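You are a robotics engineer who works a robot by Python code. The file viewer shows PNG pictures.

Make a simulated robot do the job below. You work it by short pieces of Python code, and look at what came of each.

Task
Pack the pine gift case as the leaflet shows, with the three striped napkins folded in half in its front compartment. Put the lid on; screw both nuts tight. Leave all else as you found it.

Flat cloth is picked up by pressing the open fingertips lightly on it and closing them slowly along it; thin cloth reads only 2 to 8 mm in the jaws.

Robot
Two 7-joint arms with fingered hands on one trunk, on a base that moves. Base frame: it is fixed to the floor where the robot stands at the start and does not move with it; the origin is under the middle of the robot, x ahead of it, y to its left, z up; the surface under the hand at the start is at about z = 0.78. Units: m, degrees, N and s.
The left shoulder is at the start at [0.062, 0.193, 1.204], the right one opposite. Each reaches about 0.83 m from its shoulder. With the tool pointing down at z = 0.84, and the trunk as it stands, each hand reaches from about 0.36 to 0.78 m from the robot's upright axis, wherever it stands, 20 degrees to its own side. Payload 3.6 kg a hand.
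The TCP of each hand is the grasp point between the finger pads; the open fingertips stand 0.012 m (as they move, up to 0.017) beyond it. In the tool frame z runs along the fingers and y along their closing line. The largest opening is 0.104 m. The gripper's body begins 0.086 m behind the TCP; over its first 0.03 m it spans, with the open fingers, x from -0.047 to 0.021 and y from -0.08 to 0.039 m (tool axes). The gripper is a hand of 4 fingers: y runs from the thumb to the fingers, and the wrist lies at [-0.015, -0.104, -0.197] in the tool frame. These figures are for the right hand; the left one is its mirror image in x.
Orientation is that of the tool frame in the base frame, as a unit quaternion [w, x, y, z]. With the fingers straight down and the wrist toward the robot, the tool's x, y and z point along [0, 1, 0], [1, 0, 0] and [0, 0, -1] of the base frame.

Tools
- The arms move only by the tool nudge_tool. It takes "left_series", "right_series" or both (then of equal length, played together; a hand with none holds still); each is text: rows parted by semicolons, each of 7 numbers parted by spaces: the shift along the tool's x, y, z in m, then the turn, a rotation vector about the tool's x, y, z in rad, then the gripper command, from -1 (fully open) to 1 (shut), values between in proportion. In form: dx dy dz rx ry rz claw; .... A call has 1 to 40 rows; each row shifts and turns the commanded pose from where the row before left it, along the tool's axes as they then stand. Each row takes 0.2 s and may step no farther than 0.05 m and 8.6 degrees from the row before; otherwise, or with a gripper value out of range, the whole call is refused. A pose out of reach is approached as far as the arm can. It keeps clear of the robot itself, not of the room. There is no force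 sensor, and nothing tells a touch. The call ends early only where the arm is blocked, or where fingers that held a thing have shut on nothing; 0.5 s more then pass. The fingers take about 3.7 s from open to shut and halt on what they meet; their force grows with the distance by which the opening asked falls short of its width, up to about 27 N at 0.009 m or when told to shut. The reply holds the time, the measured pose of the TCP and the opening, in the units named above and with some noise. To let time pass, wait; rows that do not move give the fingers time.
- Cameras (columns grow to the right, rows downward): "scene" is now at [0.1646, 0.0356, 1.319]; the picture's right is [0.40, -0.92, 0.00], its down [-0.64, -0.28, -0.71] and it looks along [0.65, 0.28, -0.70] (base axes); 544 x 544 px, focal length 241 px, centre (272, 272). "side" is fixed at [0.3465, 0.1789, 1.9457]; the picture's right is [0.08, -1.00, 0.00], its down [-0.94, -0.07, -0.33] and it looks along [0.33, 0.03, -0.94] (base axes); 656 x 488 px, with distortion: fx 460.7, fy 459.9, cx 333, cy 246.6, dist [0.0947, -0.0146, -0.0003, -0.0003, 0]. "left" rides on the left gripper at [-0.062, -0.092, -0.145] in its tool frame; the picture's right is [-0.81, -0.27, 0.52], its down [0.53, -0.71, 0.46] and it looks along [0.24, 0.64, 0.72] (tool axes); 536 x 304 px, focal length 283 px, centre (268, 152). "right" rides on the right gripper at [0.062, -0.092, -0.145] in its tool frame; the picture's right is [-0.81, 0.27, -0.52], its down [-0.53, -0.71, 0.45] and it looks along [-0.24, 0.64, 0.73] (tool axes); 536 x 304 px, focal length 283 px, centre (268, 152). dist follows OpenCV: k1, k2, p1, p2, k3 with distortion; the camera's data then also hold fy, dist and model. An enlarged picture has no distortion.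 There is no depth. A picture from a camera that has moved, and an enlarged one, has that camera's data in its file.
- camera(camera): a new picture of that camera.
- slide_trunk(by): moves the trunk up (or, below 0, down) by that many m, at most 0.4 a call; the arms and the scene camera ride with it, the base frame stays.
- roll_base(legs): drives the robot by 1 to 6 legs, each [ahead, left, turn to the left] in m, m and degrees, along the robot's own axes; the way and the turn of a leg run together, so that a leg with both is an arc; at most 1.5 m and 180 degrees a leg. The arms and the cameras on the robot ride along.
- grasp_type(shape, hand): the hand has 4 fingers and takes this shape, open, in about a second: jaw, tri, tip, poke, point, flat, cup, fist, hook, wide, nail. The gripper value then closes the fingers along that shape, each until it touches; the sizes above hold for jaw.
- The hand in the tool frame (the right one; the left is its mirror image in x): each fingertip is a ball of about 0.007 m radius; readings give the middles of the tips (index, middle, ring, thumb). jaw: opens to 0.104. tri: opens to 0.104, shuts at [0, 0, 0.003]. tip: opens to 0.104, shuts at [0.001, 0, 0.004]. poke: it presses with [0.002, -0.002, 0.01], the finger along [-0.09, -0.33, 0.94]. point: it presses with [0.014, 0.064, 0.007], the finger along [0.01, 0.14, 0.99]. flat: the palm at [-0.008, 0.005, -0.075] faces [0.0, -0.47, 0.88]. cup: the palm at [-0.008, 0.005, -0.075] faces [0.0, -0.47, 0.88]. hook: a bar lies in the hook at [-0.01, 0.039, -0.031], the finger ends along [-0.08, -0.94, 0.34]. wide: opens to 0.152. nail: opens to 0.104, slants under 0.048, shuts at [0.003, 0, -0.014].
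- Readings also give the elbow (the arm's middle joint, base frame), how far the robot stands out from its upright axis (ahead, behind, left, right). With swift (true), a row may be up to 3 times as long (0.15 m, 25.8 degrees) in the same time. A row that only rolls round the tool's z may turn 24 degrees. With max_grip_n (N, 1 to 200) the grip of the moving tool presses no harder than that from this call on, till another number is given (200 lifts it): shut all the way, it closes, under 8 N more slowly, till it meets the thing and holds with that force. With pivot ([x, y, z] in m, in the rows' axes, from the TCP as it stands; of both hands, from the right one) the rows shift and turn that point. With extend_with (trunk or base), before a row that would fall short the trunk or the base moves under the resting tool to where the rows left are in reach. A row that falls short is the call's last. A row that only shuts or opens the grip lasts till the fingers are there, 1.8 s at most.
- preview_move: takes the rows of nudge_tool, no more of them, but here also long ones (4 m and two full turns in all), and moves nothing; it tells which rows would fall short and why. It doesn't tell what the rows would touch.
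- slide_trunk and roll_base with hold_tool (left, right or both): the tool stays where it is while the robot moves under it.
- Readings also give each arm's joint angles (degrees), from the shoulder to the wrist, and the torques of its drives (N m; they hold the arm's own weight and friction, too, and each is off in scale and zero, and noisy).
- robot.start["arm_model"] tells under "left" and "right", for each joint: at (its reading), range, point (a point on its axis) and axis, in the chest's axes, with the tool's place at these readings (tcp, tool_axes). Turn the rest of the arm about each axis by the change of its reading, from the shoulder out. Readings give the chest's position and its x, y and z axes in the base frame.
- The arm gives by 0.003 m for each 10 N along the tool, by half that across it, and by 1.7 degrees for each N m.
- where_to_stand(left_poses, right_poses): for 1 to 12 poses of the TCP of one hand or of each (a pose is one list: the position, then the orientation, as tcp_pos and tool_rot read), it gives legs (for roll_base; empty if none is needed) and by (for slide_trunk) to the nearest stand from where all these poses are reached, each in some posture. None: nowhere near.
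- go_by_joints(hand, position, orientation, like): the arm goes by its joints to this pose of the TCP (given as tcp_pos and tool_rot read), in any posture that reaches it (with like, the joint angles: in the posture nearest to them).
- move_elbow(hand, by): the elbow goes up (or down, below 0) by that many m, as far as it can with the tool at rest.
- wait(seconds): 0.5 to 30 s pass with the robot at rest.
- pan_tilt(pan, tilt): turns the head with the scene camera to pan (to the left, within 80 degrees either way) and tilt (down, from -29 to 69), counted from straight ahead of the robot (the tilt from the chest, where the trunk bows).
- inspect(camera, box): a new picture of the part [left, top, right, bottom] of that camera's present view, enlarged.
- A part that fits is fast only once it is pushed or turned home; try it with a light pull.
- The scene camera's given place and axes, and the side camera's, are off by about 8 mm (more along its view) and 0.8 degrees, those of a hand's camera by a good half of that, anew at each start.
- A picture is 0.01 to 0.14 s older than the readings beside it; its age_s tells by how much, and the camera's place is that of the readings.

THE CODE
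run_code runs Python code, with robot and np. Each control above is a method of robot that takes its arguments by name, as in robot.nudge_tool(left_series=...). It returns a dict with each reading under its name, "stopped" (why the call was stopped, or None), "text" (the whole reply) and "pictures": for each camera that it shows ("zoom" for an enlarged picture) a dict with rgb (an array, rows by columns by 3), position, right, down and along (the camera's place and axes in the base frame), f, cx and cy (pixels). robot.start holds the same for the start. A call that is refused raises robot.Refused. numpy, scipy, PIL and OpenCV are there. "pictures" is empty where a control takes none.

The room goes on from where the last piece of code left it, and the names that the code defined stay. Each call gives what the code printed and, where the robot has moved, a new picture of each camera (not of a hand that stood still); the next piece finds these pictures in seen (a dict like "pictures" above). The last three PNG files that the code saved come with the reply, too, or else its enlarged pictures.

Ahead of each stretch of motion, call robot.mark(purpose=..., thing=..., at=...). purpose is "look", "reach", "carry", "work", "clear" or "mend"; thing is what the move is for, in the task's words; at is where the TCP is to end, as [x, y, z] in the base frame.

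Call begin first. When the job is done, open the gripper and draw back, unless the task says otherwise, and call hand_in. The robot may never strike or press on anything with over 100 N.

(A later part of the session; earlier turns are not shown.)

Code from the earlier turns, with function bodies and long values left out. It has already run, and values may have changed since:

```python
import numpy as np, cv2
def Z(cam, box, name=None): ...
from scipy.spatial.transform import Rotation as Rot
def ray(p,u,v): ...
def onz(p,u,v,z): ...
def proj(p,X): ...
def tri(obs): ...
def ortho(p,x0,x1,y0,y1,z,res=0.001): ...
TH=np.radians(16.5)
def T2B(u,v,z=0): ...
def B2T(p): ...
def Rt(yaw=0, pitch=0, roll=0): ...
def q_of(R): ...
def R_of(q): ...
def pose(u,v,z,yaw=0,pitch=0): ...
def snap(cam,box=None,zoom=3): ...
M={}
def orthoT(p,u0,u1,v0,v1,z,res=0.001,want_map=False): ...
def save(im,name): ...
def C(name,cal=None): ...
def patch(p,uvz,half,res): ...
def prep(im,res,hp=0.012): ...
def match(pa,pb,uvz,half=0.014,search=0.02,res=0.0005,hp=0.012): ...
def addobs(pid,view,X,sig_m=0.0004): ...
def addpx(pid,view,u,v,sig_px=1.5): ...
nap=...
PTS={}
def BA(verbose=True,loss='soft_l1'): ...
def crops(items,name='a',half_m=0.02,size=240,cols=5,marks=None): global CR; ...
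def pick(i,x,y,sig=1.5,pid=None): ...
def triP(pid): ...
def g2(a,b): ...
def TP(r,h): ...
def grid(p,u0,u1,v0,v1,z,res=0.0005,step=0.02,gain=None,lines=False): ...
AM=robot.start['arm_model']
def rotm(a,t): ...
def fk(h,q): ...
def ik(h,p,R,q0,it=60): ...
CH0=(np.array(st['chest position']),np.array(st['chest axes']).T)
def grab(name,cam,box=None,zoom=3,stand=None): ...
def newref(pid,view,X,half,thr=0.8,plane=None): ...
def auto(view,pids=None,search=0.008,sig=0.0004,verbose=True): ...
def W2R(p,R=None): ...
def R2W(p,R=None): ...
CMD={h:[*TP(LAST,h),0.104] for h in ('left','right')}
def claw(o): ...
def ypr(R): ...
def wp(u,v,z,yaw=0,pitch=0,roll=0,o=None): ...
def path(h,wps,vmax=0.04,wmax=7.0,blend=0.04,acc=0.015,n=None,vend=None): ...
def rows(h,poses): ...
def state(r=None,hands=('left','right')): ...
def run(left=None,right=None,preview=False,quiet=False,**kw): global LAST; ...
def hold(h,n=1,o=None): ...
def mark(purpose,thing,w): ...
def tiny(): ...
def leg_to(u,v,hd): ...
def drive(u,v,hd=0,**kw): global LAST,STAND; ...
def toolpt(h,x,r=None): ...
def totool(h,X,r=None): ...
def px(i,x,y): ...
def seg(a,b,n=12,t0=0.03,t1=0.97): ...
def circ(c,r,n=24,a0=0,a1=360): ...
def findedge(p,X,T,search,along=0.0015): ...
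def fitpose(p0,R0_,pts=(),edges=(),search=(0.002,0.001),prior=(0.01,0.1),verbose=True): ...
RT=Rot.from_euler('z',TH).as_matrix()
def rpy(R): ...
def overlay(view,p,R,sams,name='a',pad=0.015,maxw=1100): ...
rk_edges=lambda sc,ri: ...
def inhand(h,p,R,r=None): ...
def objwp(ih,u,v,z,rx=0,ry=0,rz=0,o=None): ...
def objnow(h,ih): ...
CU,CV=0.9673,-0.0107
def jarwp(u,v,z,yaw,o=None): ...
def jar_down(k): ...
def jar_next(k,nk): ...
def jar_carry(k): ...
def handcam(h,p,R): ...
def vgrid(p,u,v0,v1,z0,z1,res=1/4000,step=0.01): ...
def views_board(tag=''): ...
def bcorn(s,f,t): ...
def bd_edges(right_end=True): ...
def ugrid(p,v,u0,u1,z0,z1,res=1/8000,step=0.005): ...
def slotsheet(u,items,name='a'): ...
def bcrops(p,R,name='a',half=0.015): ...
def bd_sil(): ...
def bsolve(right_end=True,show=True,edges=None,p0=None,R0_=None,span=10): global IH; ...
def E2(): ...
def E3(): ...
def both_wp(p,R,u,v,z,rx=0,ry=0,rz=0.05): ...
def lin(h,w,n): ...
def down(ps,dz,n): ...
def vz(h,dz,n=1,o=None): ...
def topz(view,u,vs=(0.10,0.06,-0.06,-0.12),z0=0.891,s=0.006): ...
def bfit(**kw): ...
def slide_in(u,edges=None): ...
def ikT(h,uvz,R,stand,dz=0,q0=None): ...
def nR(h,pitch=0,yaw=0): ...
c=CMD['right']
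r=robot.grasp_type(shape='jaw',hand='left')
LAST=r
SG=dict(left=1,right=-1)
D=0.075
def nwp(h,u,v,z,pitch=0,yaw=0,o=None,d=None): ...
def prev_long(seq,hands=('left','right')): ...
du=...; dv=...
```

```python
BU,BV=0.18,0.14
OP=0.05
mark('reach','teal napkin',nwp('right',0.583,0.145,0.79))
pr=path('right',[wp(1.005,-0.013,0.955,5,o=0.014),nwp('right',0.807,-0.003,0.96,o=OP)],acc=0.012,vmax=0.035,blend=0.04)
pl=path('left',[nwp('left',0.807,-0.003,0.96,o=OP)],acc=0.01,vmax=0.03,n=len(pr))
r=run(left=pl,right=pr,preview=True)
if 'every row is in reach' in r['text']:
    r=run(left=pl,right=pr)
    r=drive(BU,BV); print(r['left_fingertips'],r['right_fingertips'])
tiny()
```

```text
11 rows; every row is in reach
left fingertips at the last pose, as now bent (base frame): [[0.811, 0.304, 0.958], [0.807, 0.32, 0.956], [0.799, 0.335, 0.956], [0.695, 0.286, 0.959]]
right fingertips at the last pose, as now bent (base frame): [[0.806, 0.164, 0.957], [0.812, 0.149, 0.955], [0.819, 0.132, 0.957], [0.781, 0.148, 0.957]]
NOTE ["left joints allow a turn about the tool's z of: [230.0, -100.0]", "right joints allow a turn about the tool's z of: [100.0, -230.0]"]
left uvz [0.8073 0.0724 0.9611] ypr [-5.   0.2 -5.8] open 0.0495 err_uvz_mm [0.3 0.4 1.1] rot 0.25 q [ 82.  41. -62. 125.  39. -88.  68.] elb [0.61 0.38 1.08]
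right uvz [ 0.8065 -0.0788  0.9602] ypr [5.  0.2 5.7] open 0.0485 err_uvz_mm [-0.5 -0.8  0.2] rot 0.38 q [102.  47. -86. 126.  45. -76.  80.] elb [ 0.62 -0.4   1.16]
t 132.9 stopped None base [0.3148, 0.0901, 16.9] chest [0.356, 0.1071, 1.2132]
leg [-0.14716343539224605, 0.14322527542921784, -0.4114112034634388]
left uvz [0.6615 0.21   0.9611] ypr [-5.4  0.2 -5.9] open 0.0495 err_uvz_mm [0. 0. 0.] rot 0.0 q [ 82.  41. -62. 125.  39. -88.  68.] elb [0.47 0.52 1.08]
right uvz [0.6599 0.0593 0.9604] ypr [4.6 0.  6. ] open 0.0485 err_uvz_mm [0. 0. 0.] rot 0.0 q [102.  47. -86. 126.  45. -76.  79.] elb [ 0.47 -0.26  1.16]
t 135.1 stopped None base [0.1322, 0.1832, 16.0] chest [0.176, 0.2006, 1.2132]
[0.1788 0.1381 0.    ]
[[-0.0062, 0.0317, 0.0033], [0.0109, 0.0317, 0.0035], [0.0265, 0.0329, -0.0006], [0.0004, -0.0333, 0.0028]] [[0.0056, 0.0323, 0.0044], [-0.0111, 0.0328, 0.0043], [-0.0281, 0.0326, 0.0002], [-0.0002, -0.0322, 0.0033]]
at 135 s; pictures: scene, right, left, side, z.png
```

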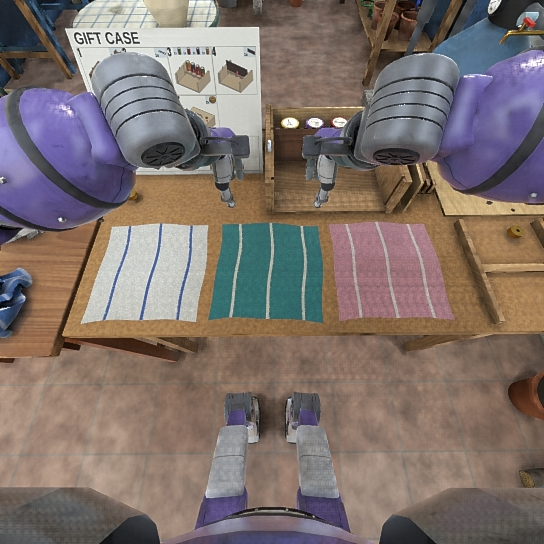

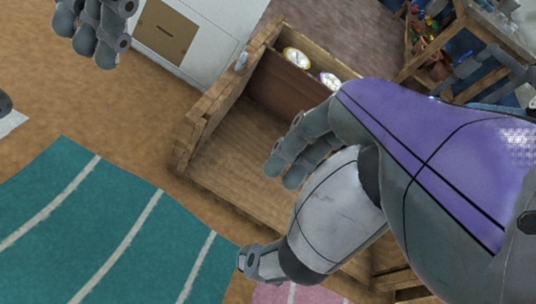

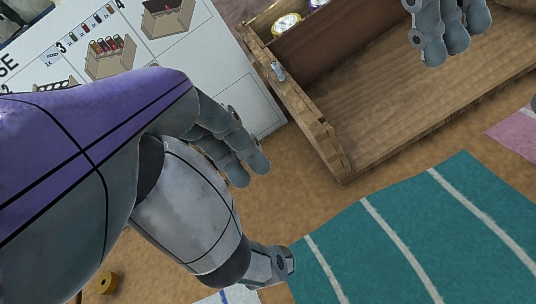

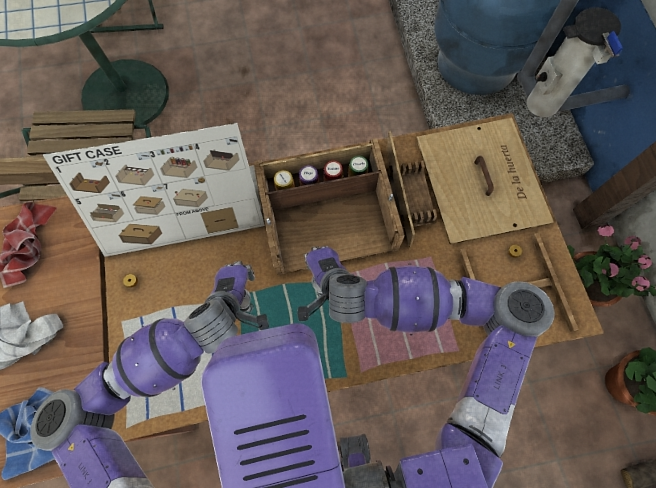

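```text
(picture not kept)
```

```python
grab('scene12','scene',[75,200,470,330],5); grab('left5','left',[240,0,536,304],2); grab('right10','right',[0,0,300,304],2)
for v in ['scene12','left5','right10']: auto(v,list(nap)+['p9','p10'])
BA()
NAP=dict(teal=(0.583,0.143,-2.7),pink=(0.5845,-0.134,0.3),white=(0.583,0.4265,0.1))
def both(seq,d=None,**kw):
    """seq of (u,v,z,pitch,yaw,opening) for the middle of the two hands"""
    S={h:[nwp(h,u,v,z,p,y,o,d) for u,v,z,p,y,o in seq] for h in SG}
    n=max(len(path(h,S[h],**kw)) for h in S); return {h:path(h,S[h],n=n,**kw) for h in S}
u,v,y=NAP['teal']
S=both([(u+0.005,v,0.86,0,y,OP),(u,v,0.7898,0,y,OP)],acc=0.012,vend=0.005,vmax=0.035)
r=run(**S); print(r['left_fingertips'],r['right_fingertips'],r['left_joint torques'],r['right_joint torques'])
tiny()
```

```text
scene12 p1:-0.2,-0.0(0.95) p2:-0.0,0.4(0.98) p3:0.1,0.2(0.97) p4:0.0,0.2(0.99) p5:0.0,0.1(0.97) p6:0.5,0.1(0.95) p7:-0.0,0.1(0.98) p8:0.1,0.2(0.98) t1:-0.2,0.2(0.98) t2:0.1,0.2(0.97) t3:-0.0,0.2(0.99) t4:-0.0,0.2(0.98) t5:0.2,0.2(0.97) t7:-0.1,0.1(0.98) t8:0.0,0.2(0.98) w1:-0.1,0.1(0.99) w2:-0.1,0.1(0.99) w3:-0.1,0.1(0.99) w4:0.1,0.0(0.99) w5:-0.2,0.1(0.98) w7:-0.1,0.1(0.99) p9:0.2,-0.1(0.96) p10:-0.0,0.2(0.99)
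left5 p1:0.1,-0.1(0.92) t2:0.1,0.5(0.96) t3:0.1,0.4(0.99) t4:0.1,0.3(0.98) t5:0.2,0.2(0.98)
right10 t1:0.1,0.2(0.99) t2:0.2,0.1(0.97) t3:0.1,0.1(0.99) t4:0.1,0.2(0.98) w5:0.3,0.2(0.98)
rms 0.3114064003061281 n 250
scene [ 1.6 -8.7 -4.3] [ 0.61 -0.15  0.13] sd [1.  1.2 1.3] [0.07 0.07 0.08]
side [-3.5 -0.6 -8.2] [ 0.3  -0.19  0.02] sd [1.9 2.5 1.8] [0.12 0.09 0.09]
left [ 2.7 -0.   6.5] [ 0.04  0.06 -0.38] sd [1.  1.3 1.3] [0.1  0.11 0.1 ]
right [-0.6 -2.1 -0.1] [-0.21  0.12  0.11] sd [1.1 1.  1.2] [0.1 0.1 0.1]
stand 1 [0.5 0.3] 0.01 sd [0.8 0.8 0.9]
stand 2 [0.3 0.3] 0.0 sd [0.7 0.9 1.2]
{'table': (np.float64(0.7784), np.float64(1.7)), 'floor': (np.float64(0.792), np.float64(1.7)), 'top': (np.float64(0.891), np.float64(1.6)), 'jar': (np.float64(0.8658), np.float64(1.6)), 'rack': (np.float64(0.8088), np.float64(0.0)), 'lid': (np.float64(0.7875), np.float64(1.7))}
bad []
NOTE ["left joints allow a turn about the tool's z of: [60.0, -60.0]", "right joints allow a turn about the tool's z of: [90.0, -80.0]"]
left uvz [0.5878 0.2177 0.7924] ypr [-7.5  0.4 -5.9] open 0.0498 err_uvz_mm [ 1.2 -0.2  2.6] rot 0.4 q [ 59.  46. -74. 124.  11. -70.  74.] elb [0.39 0.54 1.01]
right uvz [0.5804 0.0683 0.7925] ypr [2.3 0.4 6.1] open 0.0488 err_uvz_mm [1.  0.3 2.7] rot 0.44 q [  80.   44. -100.  125.   11.  -73.   97.] elb [ 0.44 -0.25  1.06]
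t 137.6 stopped None base [0.1319, 0.1833, 16.0] chest [0.1755, 0.2001, 1.2133]
[[-0.0062, 0.0317, 0.0033], [0.0102, 0.0319, 0.0032], [0.0265, 0.0329, -0.0006], [0.0004, -0.0333, 0.0028]] [[0.0056, 0.0323, 0.0044], [-0.0107, 0.0311, 0.0031], [-0.0281, 0.0326, 0.0002], [-0.0002, -0.0322, 0.0033]] [6.52, 1.92, 4.0, 3.86, 0.21, -0.18, -0.09] [7.43, 0.58, 3.1, 2.73, 0.25, 0.19, 0.0]
at 138 s; pictures: scene, right, left, side, z.png
```

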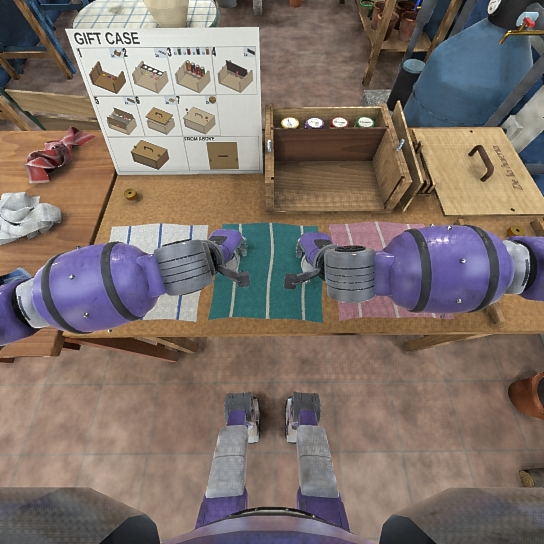

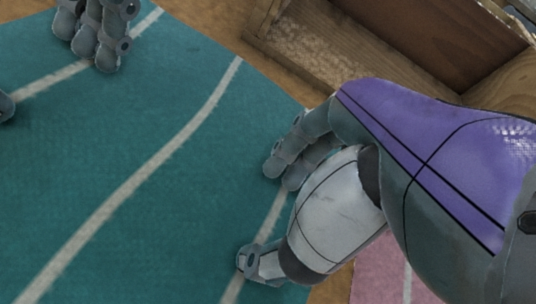

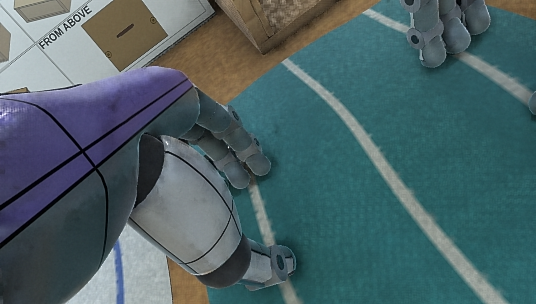

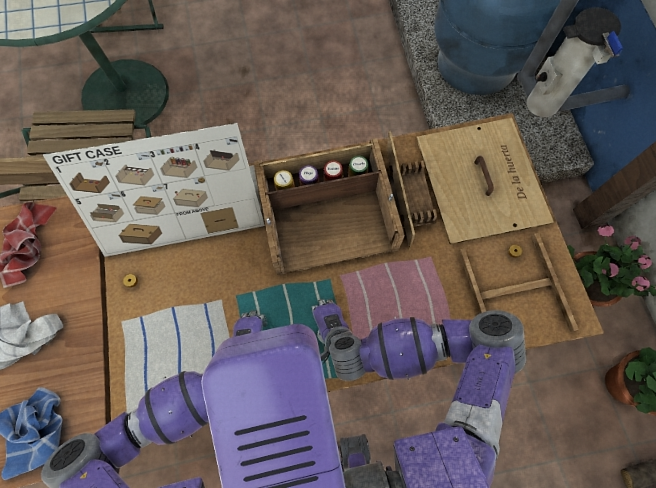

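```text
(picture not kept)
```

```python
mark('work','teal napkin',nwp('right',u,v,0.79))
def gather():
    S={h:[(CMD[h][0],CMD[h][1],o) for o in list(np.arange(CMD[h][2]-0.005,0.0149,-0.005))+[0.0,0.0]] for h in SG}
    r=run(**S,max_grip_n=20); print(r['left_fingertips'],r['right_fingertips']); return r
r=gather()
a=Z('left',[200,60,536,304],'a'); b=Z('right',[0,60,336,304],'b')
```

```text
NOTE ["left joints allow a turn about the tool's z of: [60.0, -60.0]", "right joints allow a turn about the tool's z of: [90.0, -80.0]"]
left uvz [0.5852 0.2164 0.7916] ypr [-7.7 -0.2 -6.1] open 0.0 err_uvz_mm [-1.3 -1.5  1.8] rot 0.24 q [ 59.  46. -74. 124.  12. -70.  74.] elb [0.39 0.54 1.01]
right uvz [0.5799 0.0684 0.7909] ypr [2.5 0.2 6. ] open 0.0013 err_uvz_mm [0.5 0.3 1.1] rot 0.27 q [  80.   44. -100.  125.   11.  -73.   96.] elb [ 0.44 -0.25  1.06]
t 142.9 stopped None base [0.1319, 0.1833, 16.0] chest [0.1756, 0.2, 1.2131]
[[-0.0068, 0.0019, 0.0045], [0.0101, 0.0073, 0.002], [0.0271, 0.001, 0.0008], [0.0026, -0.0005, 0.0024]] [[0.0059, -0.0006, 0.0031], [-0.011, 0.0151, 0.0014], [-0.0265, 0.0026, -0.0024], [-0.0034, 0.0057, -0.0008]]
at 143 s; pictures: scene, right, left, side, a.png, b.png
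```

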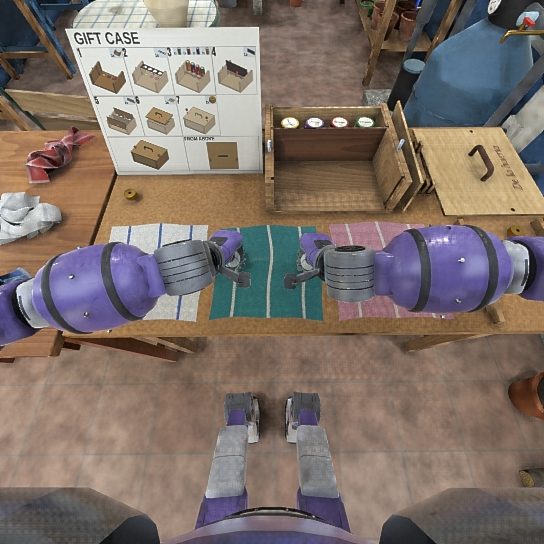

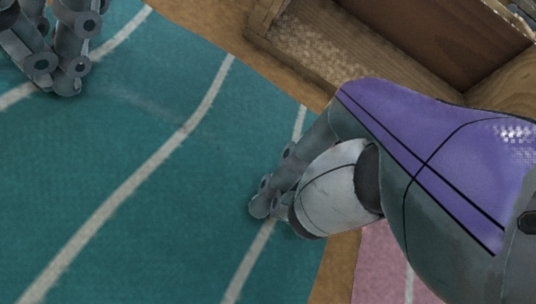

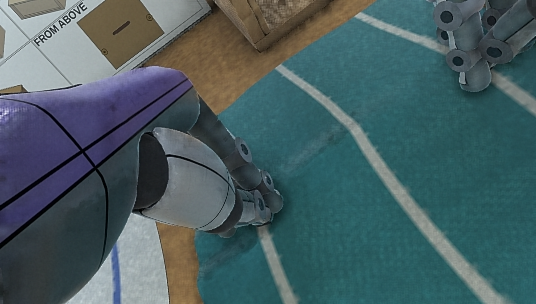

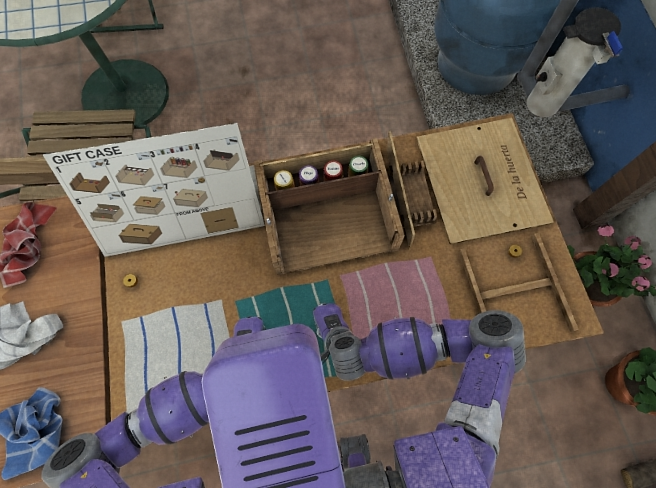

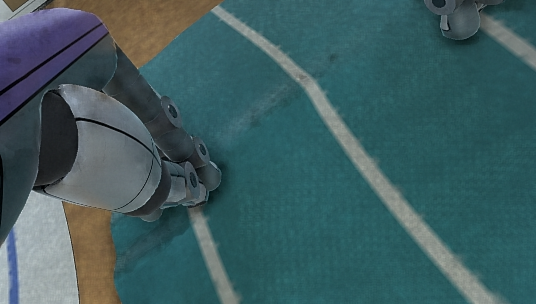

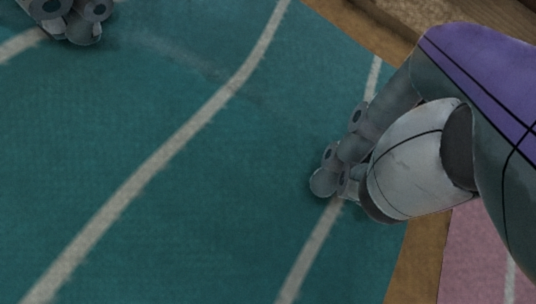

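```python
mark('carry','teal napkin',nwp('right',0.79,CV,0.815))
S=both([(u,v,0.825,0,y,0.0)],acc=0.006,vmax=0.012)
r=run(**S); print(r['left_fingertips'],r['right_fingertips'])
a=Z('left',[200,60,536,304],'a'); b=Z('right',[0,60,336,304],'b')
```

```text
NOTE ["left joints allow a turn about the tool's z of: [240.0, -50.0]", "right joints allow a turn about the tool's z of: [90.0, -70.0]"]
left uvz [0.5865 0.2182 0.8247] ypr [-7.6 -0.2 -5.9] open 0.0 err_uvz_mm [ 0.   0.3 -0.3] rot 0.26 q [ 63.  47. -73. 129.  16. -75.  74.] elb [0.4  0.54 1.02]
right uvz [0.5794 0.0678 0.8247] ypr [2.3 0.  6.1] open 0.0022 err_uvz_mm [-0.1 -0.3 -0.3] rot 0.09 q [ 83.  46. -97. 130.  16. -76.  95.] elb [ 0.44 -0.25  1.08]
t 144.2 stopped None base [0.1319, 0.1834, 16.0] chest [0.1761, 0.2004, 1.2133]
[[-0.0057, -0.0004, 0.0033], [0.011, 0.0116, 0.0023], [0.0266, 0.0031, 0.0002], [0.0044, 0.0022, -0.0005]] [[0.0073, -0.0007, 0.0034], [-0.011, 0.018, 0.0036], [-0.0272, 0.0051, -0.0005], [-0.0037, 0.0021, -0.0012]]
at 144 s; pictures: scene, right, left, side, a.png, b.png
```

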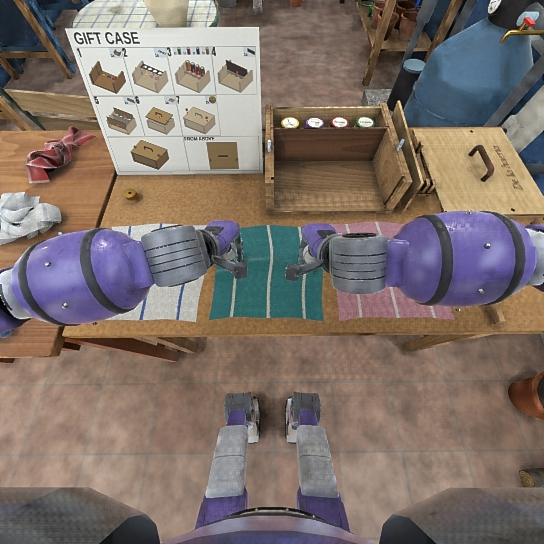

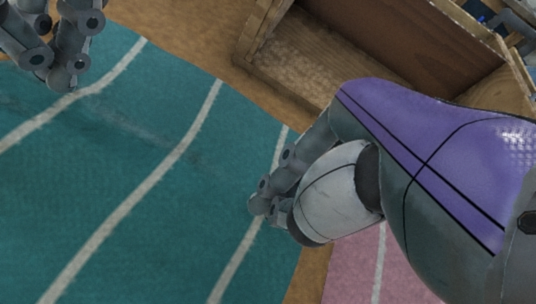

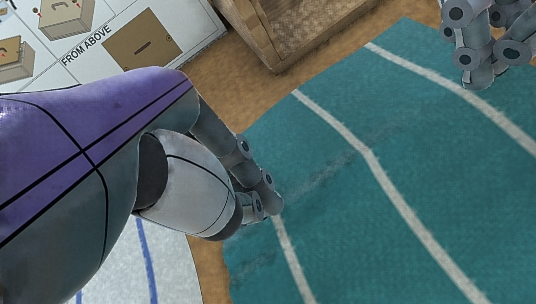

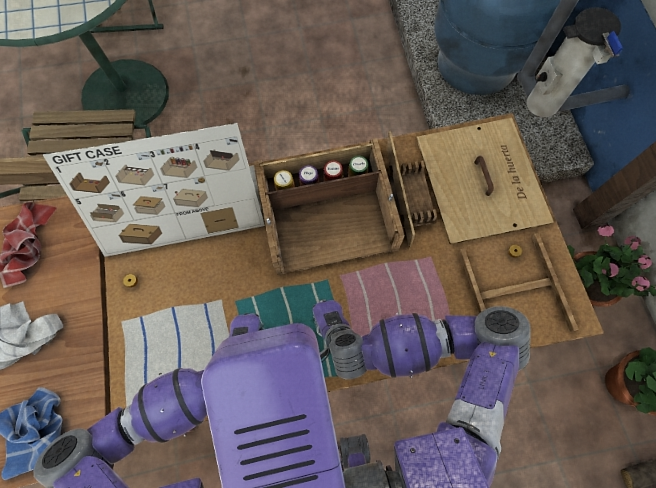

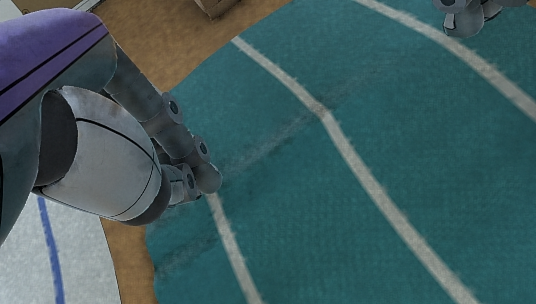

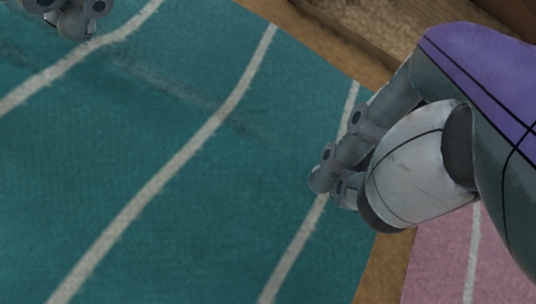

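```python
grab('sn','scene',[190,210,345,330],6); grab('ln','left',[200,0,536,304],2); grab('rn','right',[0,0,336,304],2)
save(np.hstack([grid(C(v),0.43,0.73,0.0,0.29,0.7805,1/1000,step=0.02) for v in ('scene12','sn','ln','rn')]),'a')
for vw in ('sn','ln','rn'):
    for k in ['t1','t2','t3','t4','t5','t6','t7','t8']:
        m=match(C('scene12'),C(vw),B2T(PTS[k]),half=0.012,search=0.015)
        if m and m[1]>0.8: print(vw,k,np.round((m[0]-B2T(PTS[k]))[:2]*1000,1),end='; ')
    print()
overlay('rn',T2B(0.583,0.2,0.78),RT,seg((0,-0.06,0),(0,0.06,0),3),'b',pad=0.05)
```

```text
sn t3 [-7.6  6.5]; sn t4 [-2.5  6.4]; sn t7 [ 3.7 -1.4]; sn t8 [ 2.1 -1.6]; 
ln t3 [-6.8  6.7]; ln t4 [-1.9  6. ]; 
rn t2 [-11.2   4.7]; rn t3 [-7.2  6.4]; rn t4 [-2.3  5.8];
at 144 s; pictures: a.png, b.png
```

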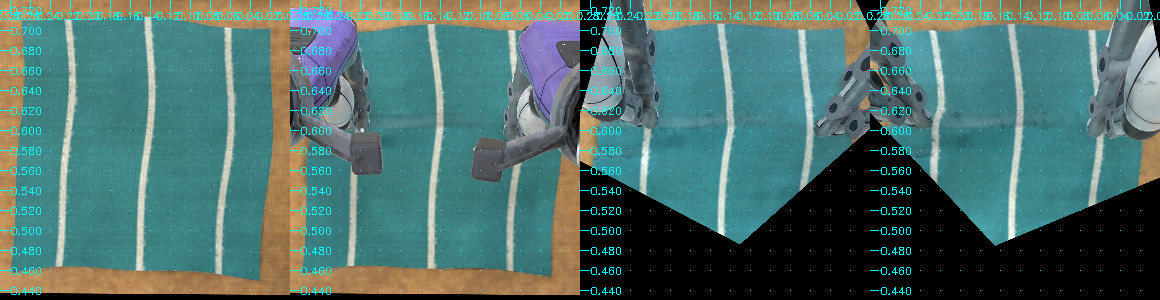

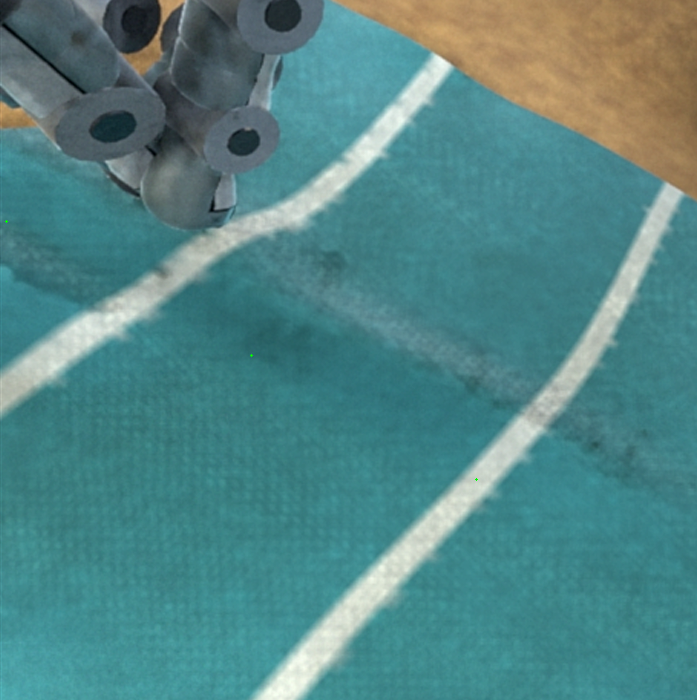

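```python
mark('mend','teal napkin',nwp('right',u,v,0.791))
u,v,y=0.581,0.1455,-0.5
S=both([(u,v,0.805,0,y,0.10)],acc=0.006,vmax=0.012)
S={h:S[h]+[S[h][-1]] for h in S}; r=run(**S,quiet=True)
S=both([(u,v,0.7912,0,y,0.10)],acc=0.004,vmax=0.006)
r=run(**S); print(r['left_fingertips'],r['right_fingertips'])
def edges_moved(ref='scene12',keys=('t1','t2','t3','t4','t5','t6','t7','t8'),box=[190,210,345,330],search=0.03):
    grab('sn','scene',box,5); grab('ln','left',[200,0,536,304],2); grab('rn','right',[0,0,336,304],2)
    for vw in ('sn','ln','rn'):
        for k in keys:
            m=match(C(ref),C(vw),B2T(PTS[k]),half=0.012,search=search)
            if m and m[1]>0.8: print(vw,k,np.round((m[0]-B2T(PTS[k]))[:2]*1000,1),end='; ')
        print()
edges_moved()
def close_to(o1,step=0.003,dz=0,**kw):
    os_=np.arange(CMD['left'][2]-step,o1-1e-6,-step); n=len(os_)
    S={h:[(CMD[h][0]+[0,0,dz*(i+1)/n],CMD[h][1],float(o)) for i,o in enumerate(os_)] for h in SG}
    r=run(**S,**kw); print(r['left_fingertips'],r['right_fingertips']); return r
r=close_to(0.07)
edges_moved()
save(M['ln']['rgb'],'a'); save(M['rn']['rgb'],'b')
```

```text
NOTE ["left joints allow a turn about the tool's z of: [60.0, -50.0]", "right joints allow a turn about the tool's z of: [90.0, -70.0]"]
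NOTE ["left joints allow a turn about the tool's z of: [60.0, -50.0]", "right joints allow a turn about the tool's z of: [90.0, -350.0]"]
left uvz [0.5816 0.2203 0.7928] ypr [-5.4  0.2 -5.9] open 0.0948 err_uvz_mm [-0.  -0.2  1.6] rot 0.28 q [ 58.  46. -74. 125.  10. -73.  77.] elb [0.38 0.54 1.01]
right uvz [0.5807 0.0709 0.7929] ypr [4.5 0.3 6. ] open 0.0935 err_uvz_mm [0.3 0.4 1.7] rot 0.3 q [  80.   44. -100.  125.   11.  -71.   95.] elb [ 0.44 -0.25  1.06]
t 146.6 stopped None base [0.1319, 0.1833, 16.0] chest [0.1753, 0.2001, 1.2135]
[[-0.005, 0.0568, 0.0028], [0.0111, 0.0569, 0.0043], [0.0282, 0.0584, 0.0004], [-0.0003, -0.0581, 0.002]] [[0.0062, 0.057, 0.0021], [-0.0103, 0.0571, 0.0037], [-0.0275, 0.0569, -0.0003], [-0.0009, -0.0575, 0.002]]
sn t1 [-13.1   3.5]; sn t2 [-11.9   4.2]; sn t3 [-7.6  6.5]; sn t4 [-2.4  6.2]; sn t5 [-0.6  6.2]; sn t7 [ 3.9 -1.3]; sn t8 [ 2.3 -1.5]; 
ln t3 [-6.8  6.4]; 
rn t3 [-7.   6.3]; 
NOTE ["left joints allow a turn about the tool's z of: [60.0, -50.0]", "right joints allow a turn about the tool's z of: [90.0, -350.0]", 'stopped in row 6 (right hand): the held thing left the tool; the commanded pose is now the measured one']
left uvz [0.5826 0.2199 0.7932] ypr [-5.6  0.5 -5.8] open 0.0813 err_uvz_mm [ 0.9 -0.6  2. ] rot 0.54 q [ 58.  46. -74. 125.   9. -73.  77.] elb [0.38 0.54 1.01]
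right uvz [0.5808 0.0716 0.7935] ypr [4.5 0.6 6. ] open 0.084 err_uvz_mm [0.4 1.1 2.3] rot 0.62 q [  80.   44. -100.  125.   11.  -71.   95.] elb [ 0.44 -0.25  1.06]
t 150.6 stopped stopped in row 6 (right hand): the held thing left the tool; the commanded pose is now the measured one base [0.132, 0.1833, 16.0] chest [0.1759, 0.2002, 1.2133]
[[-0.0063, 0.0477, 0.0038], [0.0109, 0.0477, 0.003], [0.0272, 0.0489, 0.0005], [0.0005, -0.0486, 0.0034]] [[0.006, 0.048, 0.0042], [-0.0111, 0.0507, 0.0034], [-0.0277, 0.0482, 0.0001], [0.0002, -0.0491, 0.0035]]
sn t2 [-18.    2.5]; sn t3 [-17.2   3.4]; sn t6 [19.  -3.8]; sn t7 [15.9 -3.4]; sn t8 [10.2 -4.1]; 
ln t3 [-16.3   3.2]; 
rn t3 [-16.6   3. ];
at 151 s; pictures: scene, right, left, side, a.png, b.png
```

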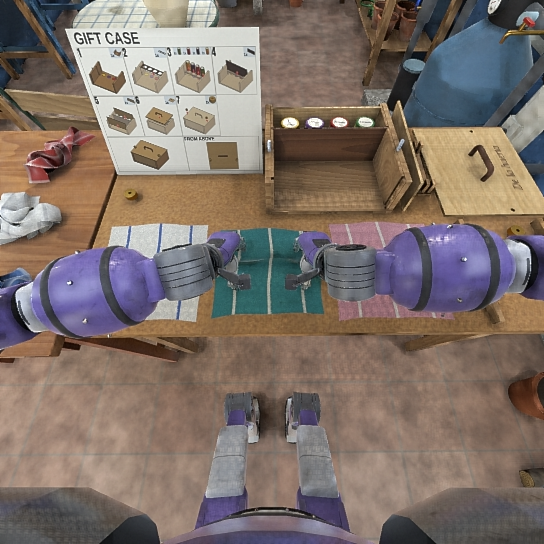

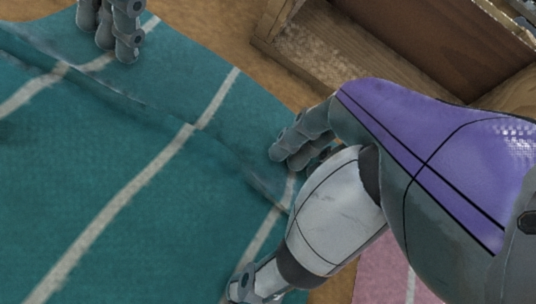

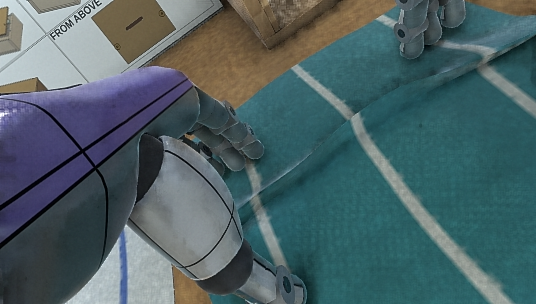

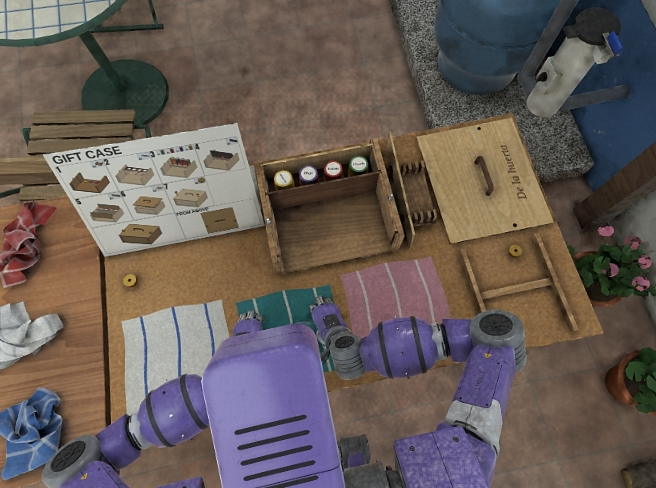

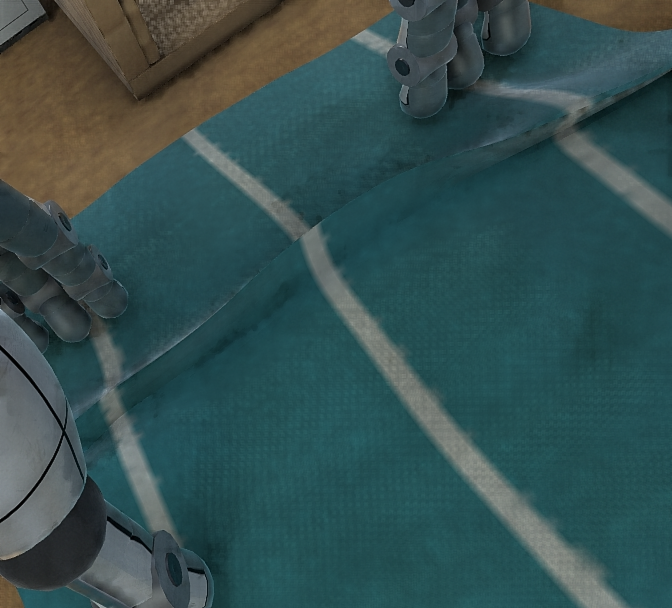

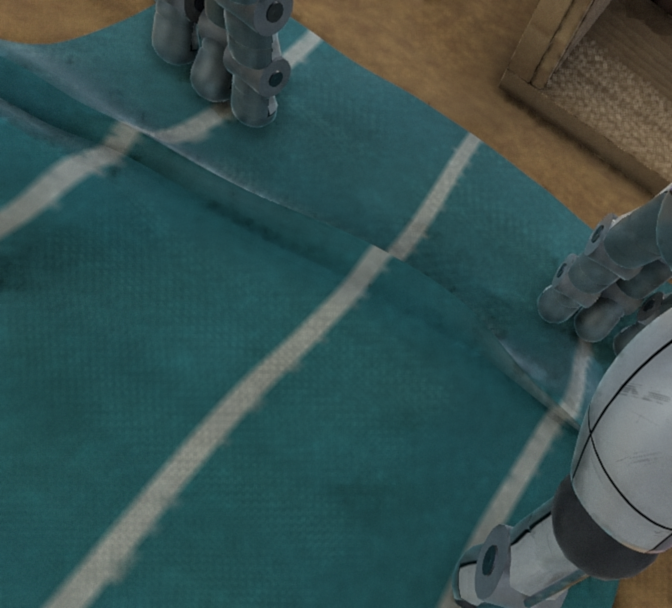

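```python
def resync(hands=('left','right')):
    for h in hands: CMD[h]=[*TP(LAST,h),CMD[h][2]]
resync(); CMD['left'][2]=CMD['right'][2]=0.082
mark('work','teal napkin',nwp('right',u,v,0.791))
S={h:[(nwp(h,u,v,0.7916,0,y)[0],nwp(h,u,v,0.7916,0,y)[1],o) for o in (0.082,0.07,0.058,0.046)] for h in SG}
r=run(**S); print(r['left_fingertips'],r['right_fingertips'])
edges_moved(search=0.045)
save(M['ln']['rgb'],'a'); save(M['rn']['rgb'],'b')
```

```text
NOTE ["left joints allow a turn about the tool's z of: [60.0, -50.0]", "right joints allow a turn about the tool's z of: [90.0, -70.0]"]
left uvz [0.5831 0.2202 0.7936] ypr [-5.7  0.5 -5.8] open 0.0437 err_uvz_mm [ 1.4 -0.3  2. ] rot 0.59 q [ 58.  46. -74. 125.  10. -72.  76.] elb [0.38 0.54 1.01]
right uvz [0.5821 0.0708 0.7938] ypr [4.6 0.3 6. ] open 0.045 err_uvz_mm [1.8 0.3 2.2] rot 0.32 q [  81.   44. -100.  125.   12.  -71.   94.] elb [ 0.44 -0.25  1.06]
t 155.0 stopped None base [0.132, 0.1833, 16.0] chest [0.176, 0.2003, 1.2134]
[[-0.0057, 0.029, 0.0034], [0.0107, 0.0312, 0.0054], [0.0269, 0.0308, 0.0003], [0.0015, -0.0315, 0.0031]] [[0.0055, 0.0296, 0.0041], [-0.0108, 0.0296, 0.0039], [-0.0267, 0.0298, 0.0], [-0.0004, -0.0309, 0.0029]]
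sn t3 [-33.1   3.7]; sn t6 [19.  -3.9]; sn t7 [16.  -3.5]; sn t8 [10.2 -4.2]; 
ln t3 [-32.    3.7]; ln t4 [-30.4   5.4]; 
rn t2 [-34.2   3.4]; rn t3 [-32.6   3.5];
at 155 s; pictures: scene, right, left, side, a.png, b.png
```

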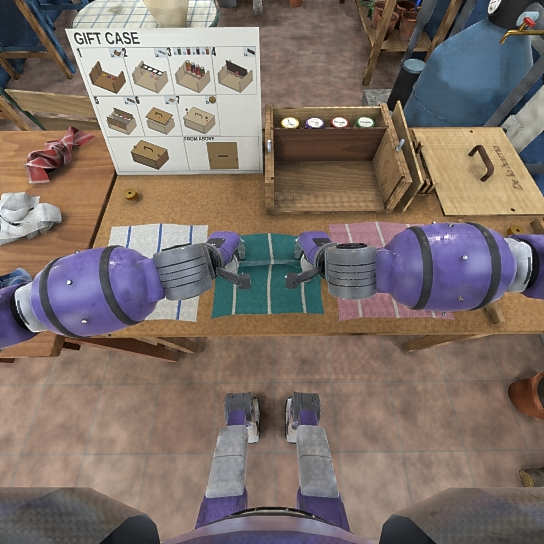

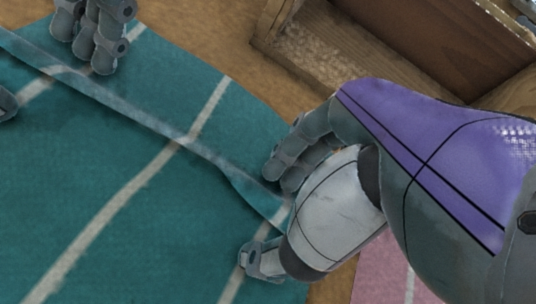

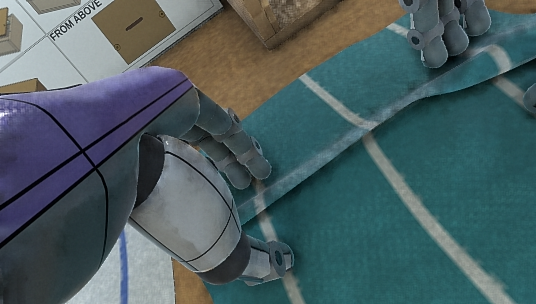

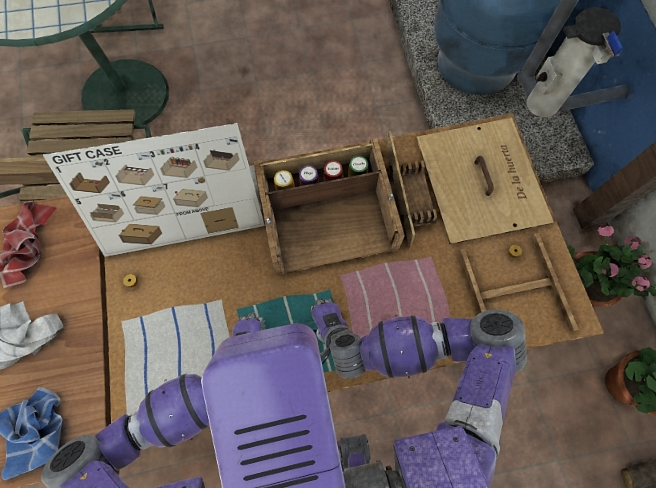

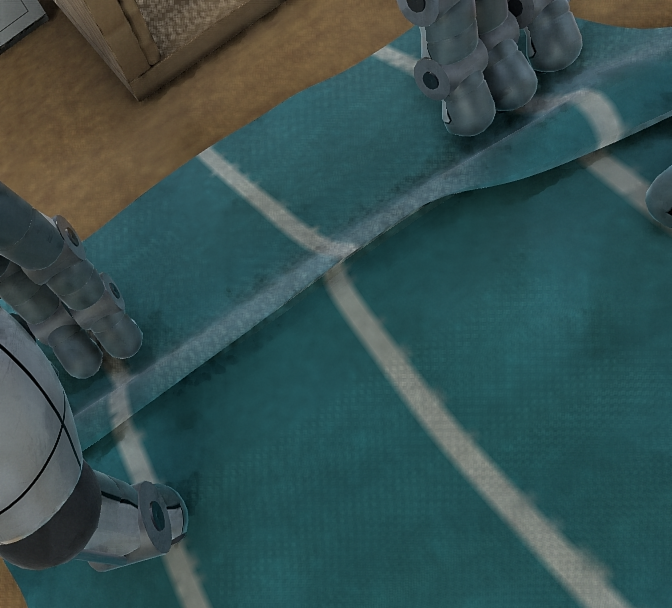

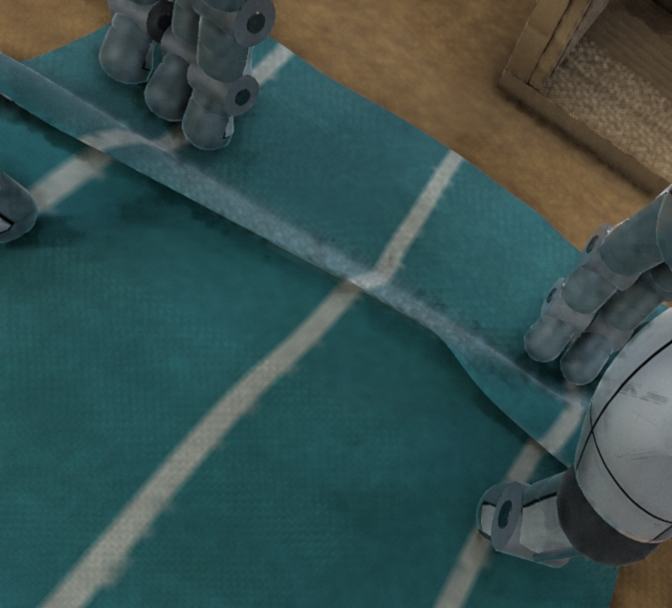

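```python
def thumb_rows(u,v,y,os_,pit=10,zb=0.7875):
    S={h:[] for h in SG}
    for o in os_:
        g=o/2+0.007
        for h in SG: w=nwp(h,u,v,zb+0.003+g*np.sin(np.radians(pit)),pit,y); S[h].append((w[0],w[1],o))
    return S
u=0.584
S=thumb_rows(u,v,y,[0.046,0.046,0.038,0.030,0.022])
S0_=thumb_rows(u,v,y,[0.046],pit=5)
for h in S: S[h][0]=S0_[h][0]
r=run(**S); print(r['left_fingertips'],r['right_fingertips'])
if r['stopped']: resync()
edges_moved(search=0.048)
save(M['ln']['rgb'],'a'); save(M['rn']['rgb'],'b')
```

```text
NOTE ["left joints allow a turn about the tool's z of: [80.0, -90.0]", "right joints allow a turn about the tool's z of: [60.0, -340.0]"]
left uvz [0.5851 0.221  0.794 ] ypr [-5.5  9.7 -6.2] open 0.0225 err_uvz_mm [0.4 0.5 0.4] rot 0.35 q [ 53.  47. -75. 127.  -6. -69.  81.] elb [0.36 0.54 1.  ]
right uvz [0.5834 0.0703 0.7945] ypr [4.8 9.6 6.3] open 0.0208 err_uvz_mm [ 0.1 -0.2  0.9] rot 0.58 q [  76.   45. -101.  126.   -4.  -72.   98.] elb [ 0.42 -0.25  1.05]
t 158.4 stopped None base [0.132, 0.1834, 16.0] chest [0.176, 0.2004, 1.2133]
[[-0.0051, 0.0179, 0.0044], [0.0116, 0.0185, 0.0037], [0.0281, 0.0183, -0.0004], [0.0, -0.0152, 0.0015]] [[0.006, 0.0163, 0.0034], [-0.0112, 0.0186, 0.0037], [-0.0267, 0.0163, -0.0001], [0.0003, -0.0164, 0.0017]]
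sn t3 [-34.2   4.8]; sn t6 [19.2 -3.8]; sn t7 [16.4 -3.5]; sn t8 [10.4 -4.4]; 
ln t3 [-32.8   4.7]; ln t4 [-30.2   5.4]; 
rn t2 [-37.1   4.1]; rn t3 [-34.    4.5];
at 158 s; pictures: scene, right, left, side, a.png, b.png
```

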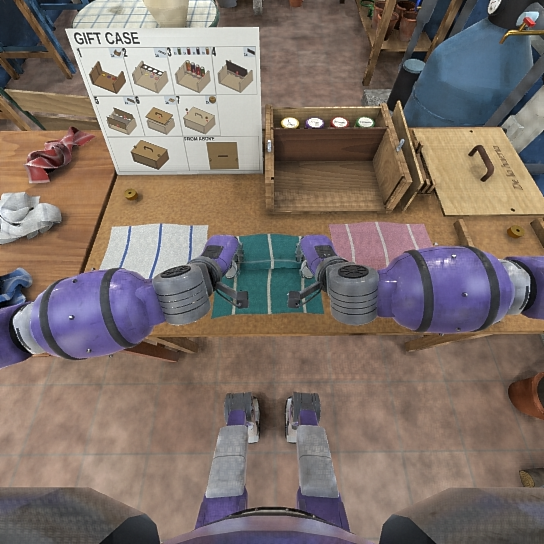

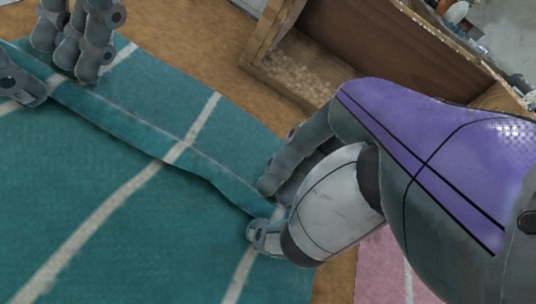

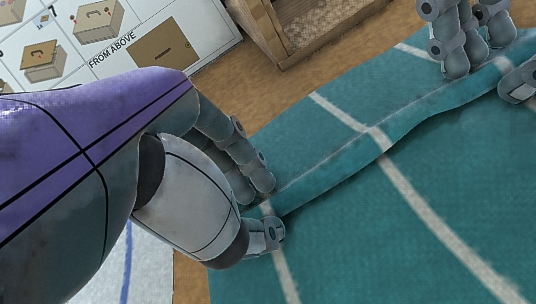

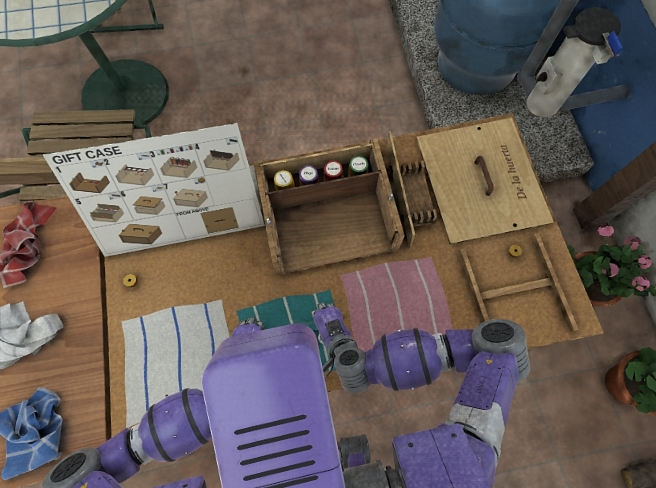

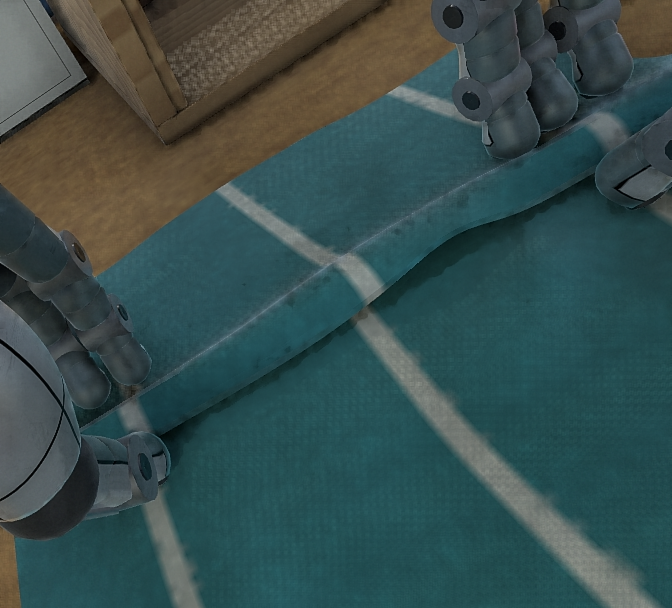

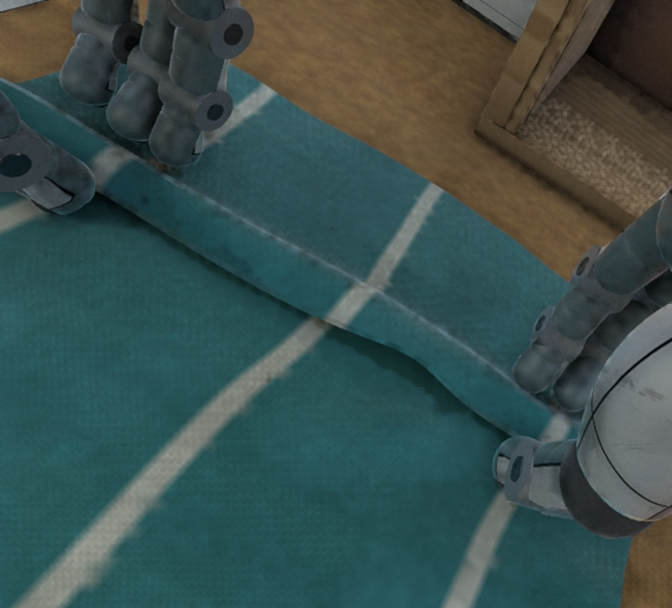

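```python
mark('mend','teal napkin',nwp('right',u,v,0.791))
A=thumb_rows(u,v,y,[0.022],zb=0.7915); B=thumb_rows(u,v,y,[0.05],zb=0.7895)
for h in SG: B[h]=[(A[h][0][0],A[h][0][1],0.05)]+B[h]
Cc=thumb_rows(u,v,y,[0.05,0.05],zb=0.7858)
r=run(**{h:A[h]+B[h]+Cc[h] for h in SG}); print(r['left_fingertips'],r['right_fingertips'])
mark('work','teal napkin',nwp('right',u,v,0.791))
S=thumb_rows(u,v,y,[0.046,0.042,0.038,0.034,0.030,0.030],zb=0.7855)
r=run(**S); print(r['left_fingertips'],r['right_fingertips'])
if r['stopped']: resync()
edges_moved(search=0.048)
save(M['ln']['rgb'],'a'); save(M['rn']['rgb'],'b')
```

```text
NOTE ["left joints allow a turn about the tool's z of: [80.0, -90.0]", "right joints allow a turn about the tool's z of: [60.0, -340.0]"]
left uvz [0.5824 0.2199 0.7981] ypr [-5.6  9.1 -6.3] open 0.0522 err_uvz_mm [-2.3 -0.6  3.7] rot 0.97 q [ 53.  47. -75. 128.  -4. -70.  80.] elb [0.36 0.54 1.  ]
right uvz [0.5831 0.0702 0.7978] ypr [4.8 9.3 6.4] open 0.0505 err_uvz_mm [-0.3 -0.3  3.4] rot 0.86 q [  76.   46. -100.  127.   -3.  -72.   98.] elb [ 0.42 -0.25  1.05]
t 160.9 stopped None base [0.1319, 0.1833, 16.0] chest [0.1748, 0.1999, 1.2134]
[[-0.0059, 0.0322, 0.0045], [0.0102, 0.0323, 0.0047], [0.0277, 0.0324, -0.0004], [0.0001, -0.0355, 0.004]] [[0.0059, 0.032, 0.0035], [-0.0114, 0.032, 0.0043], [-0.028, 0.032, -0.0003], [0.0002, -0.0331, 0.003]]
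NOTE ["left joints allow a turn about the tool's z of: [80.0, -90.0]", "right joints allow a turn about the tool's z of: [60.0, -340.0]"]
left uvz [0.5857 0.2205 0.7952] ypr [-5.4  9.9 -6.1] open 0.029 err_uvz_mm [1.  0.  2.9] rot 0.13 q [ 53.  47. -75. 127.  -6. -69.  81.] elb [0.36 0.54 1.  ]
right uvz [0.5823 0.0705 0.7964] ypr [4.8 9.2 6.5] open 0.0295 err_uvz_mm [-1.  -0.   4.1] rot 0.96 q [  76.   46. -100.  127.   -4.  -72.   98.] elb [ 0.42 -0.25  1.05]
t 164.4 stopped None base [0.132, 0.1834, 16.0] chest [0.1753, 0.2, 1.2134]
[[-0.0063, 0.0217, 0.0034], [0.0116, 0.0217, 0.0032], [0.0281, 0.0223, -0.0003], [-0.0001, -0.0191, 0.0036]] [[0.0062, 0.022, 0.0038], [-0.0107, 0.0212, 0.0044], [-0.027, 0.023, 0.0003], [-0.0015, -0.0229, 0.0028]]
sn t3 [-34.2   4.8]; sn t6 [18.9 -3.8]; sn t7 [16.3 -3.5]; sn t8 [ 9.7 -4.5]; 
ln t3 [-32.8   4.8]; ln t4 [-30.3   5.4]; 
rn t2 [-36.6   4.4]; rn t3 [-33.5   4.7];
at 164 s; pictures: scene, right, left, side, a.png, b.png
```

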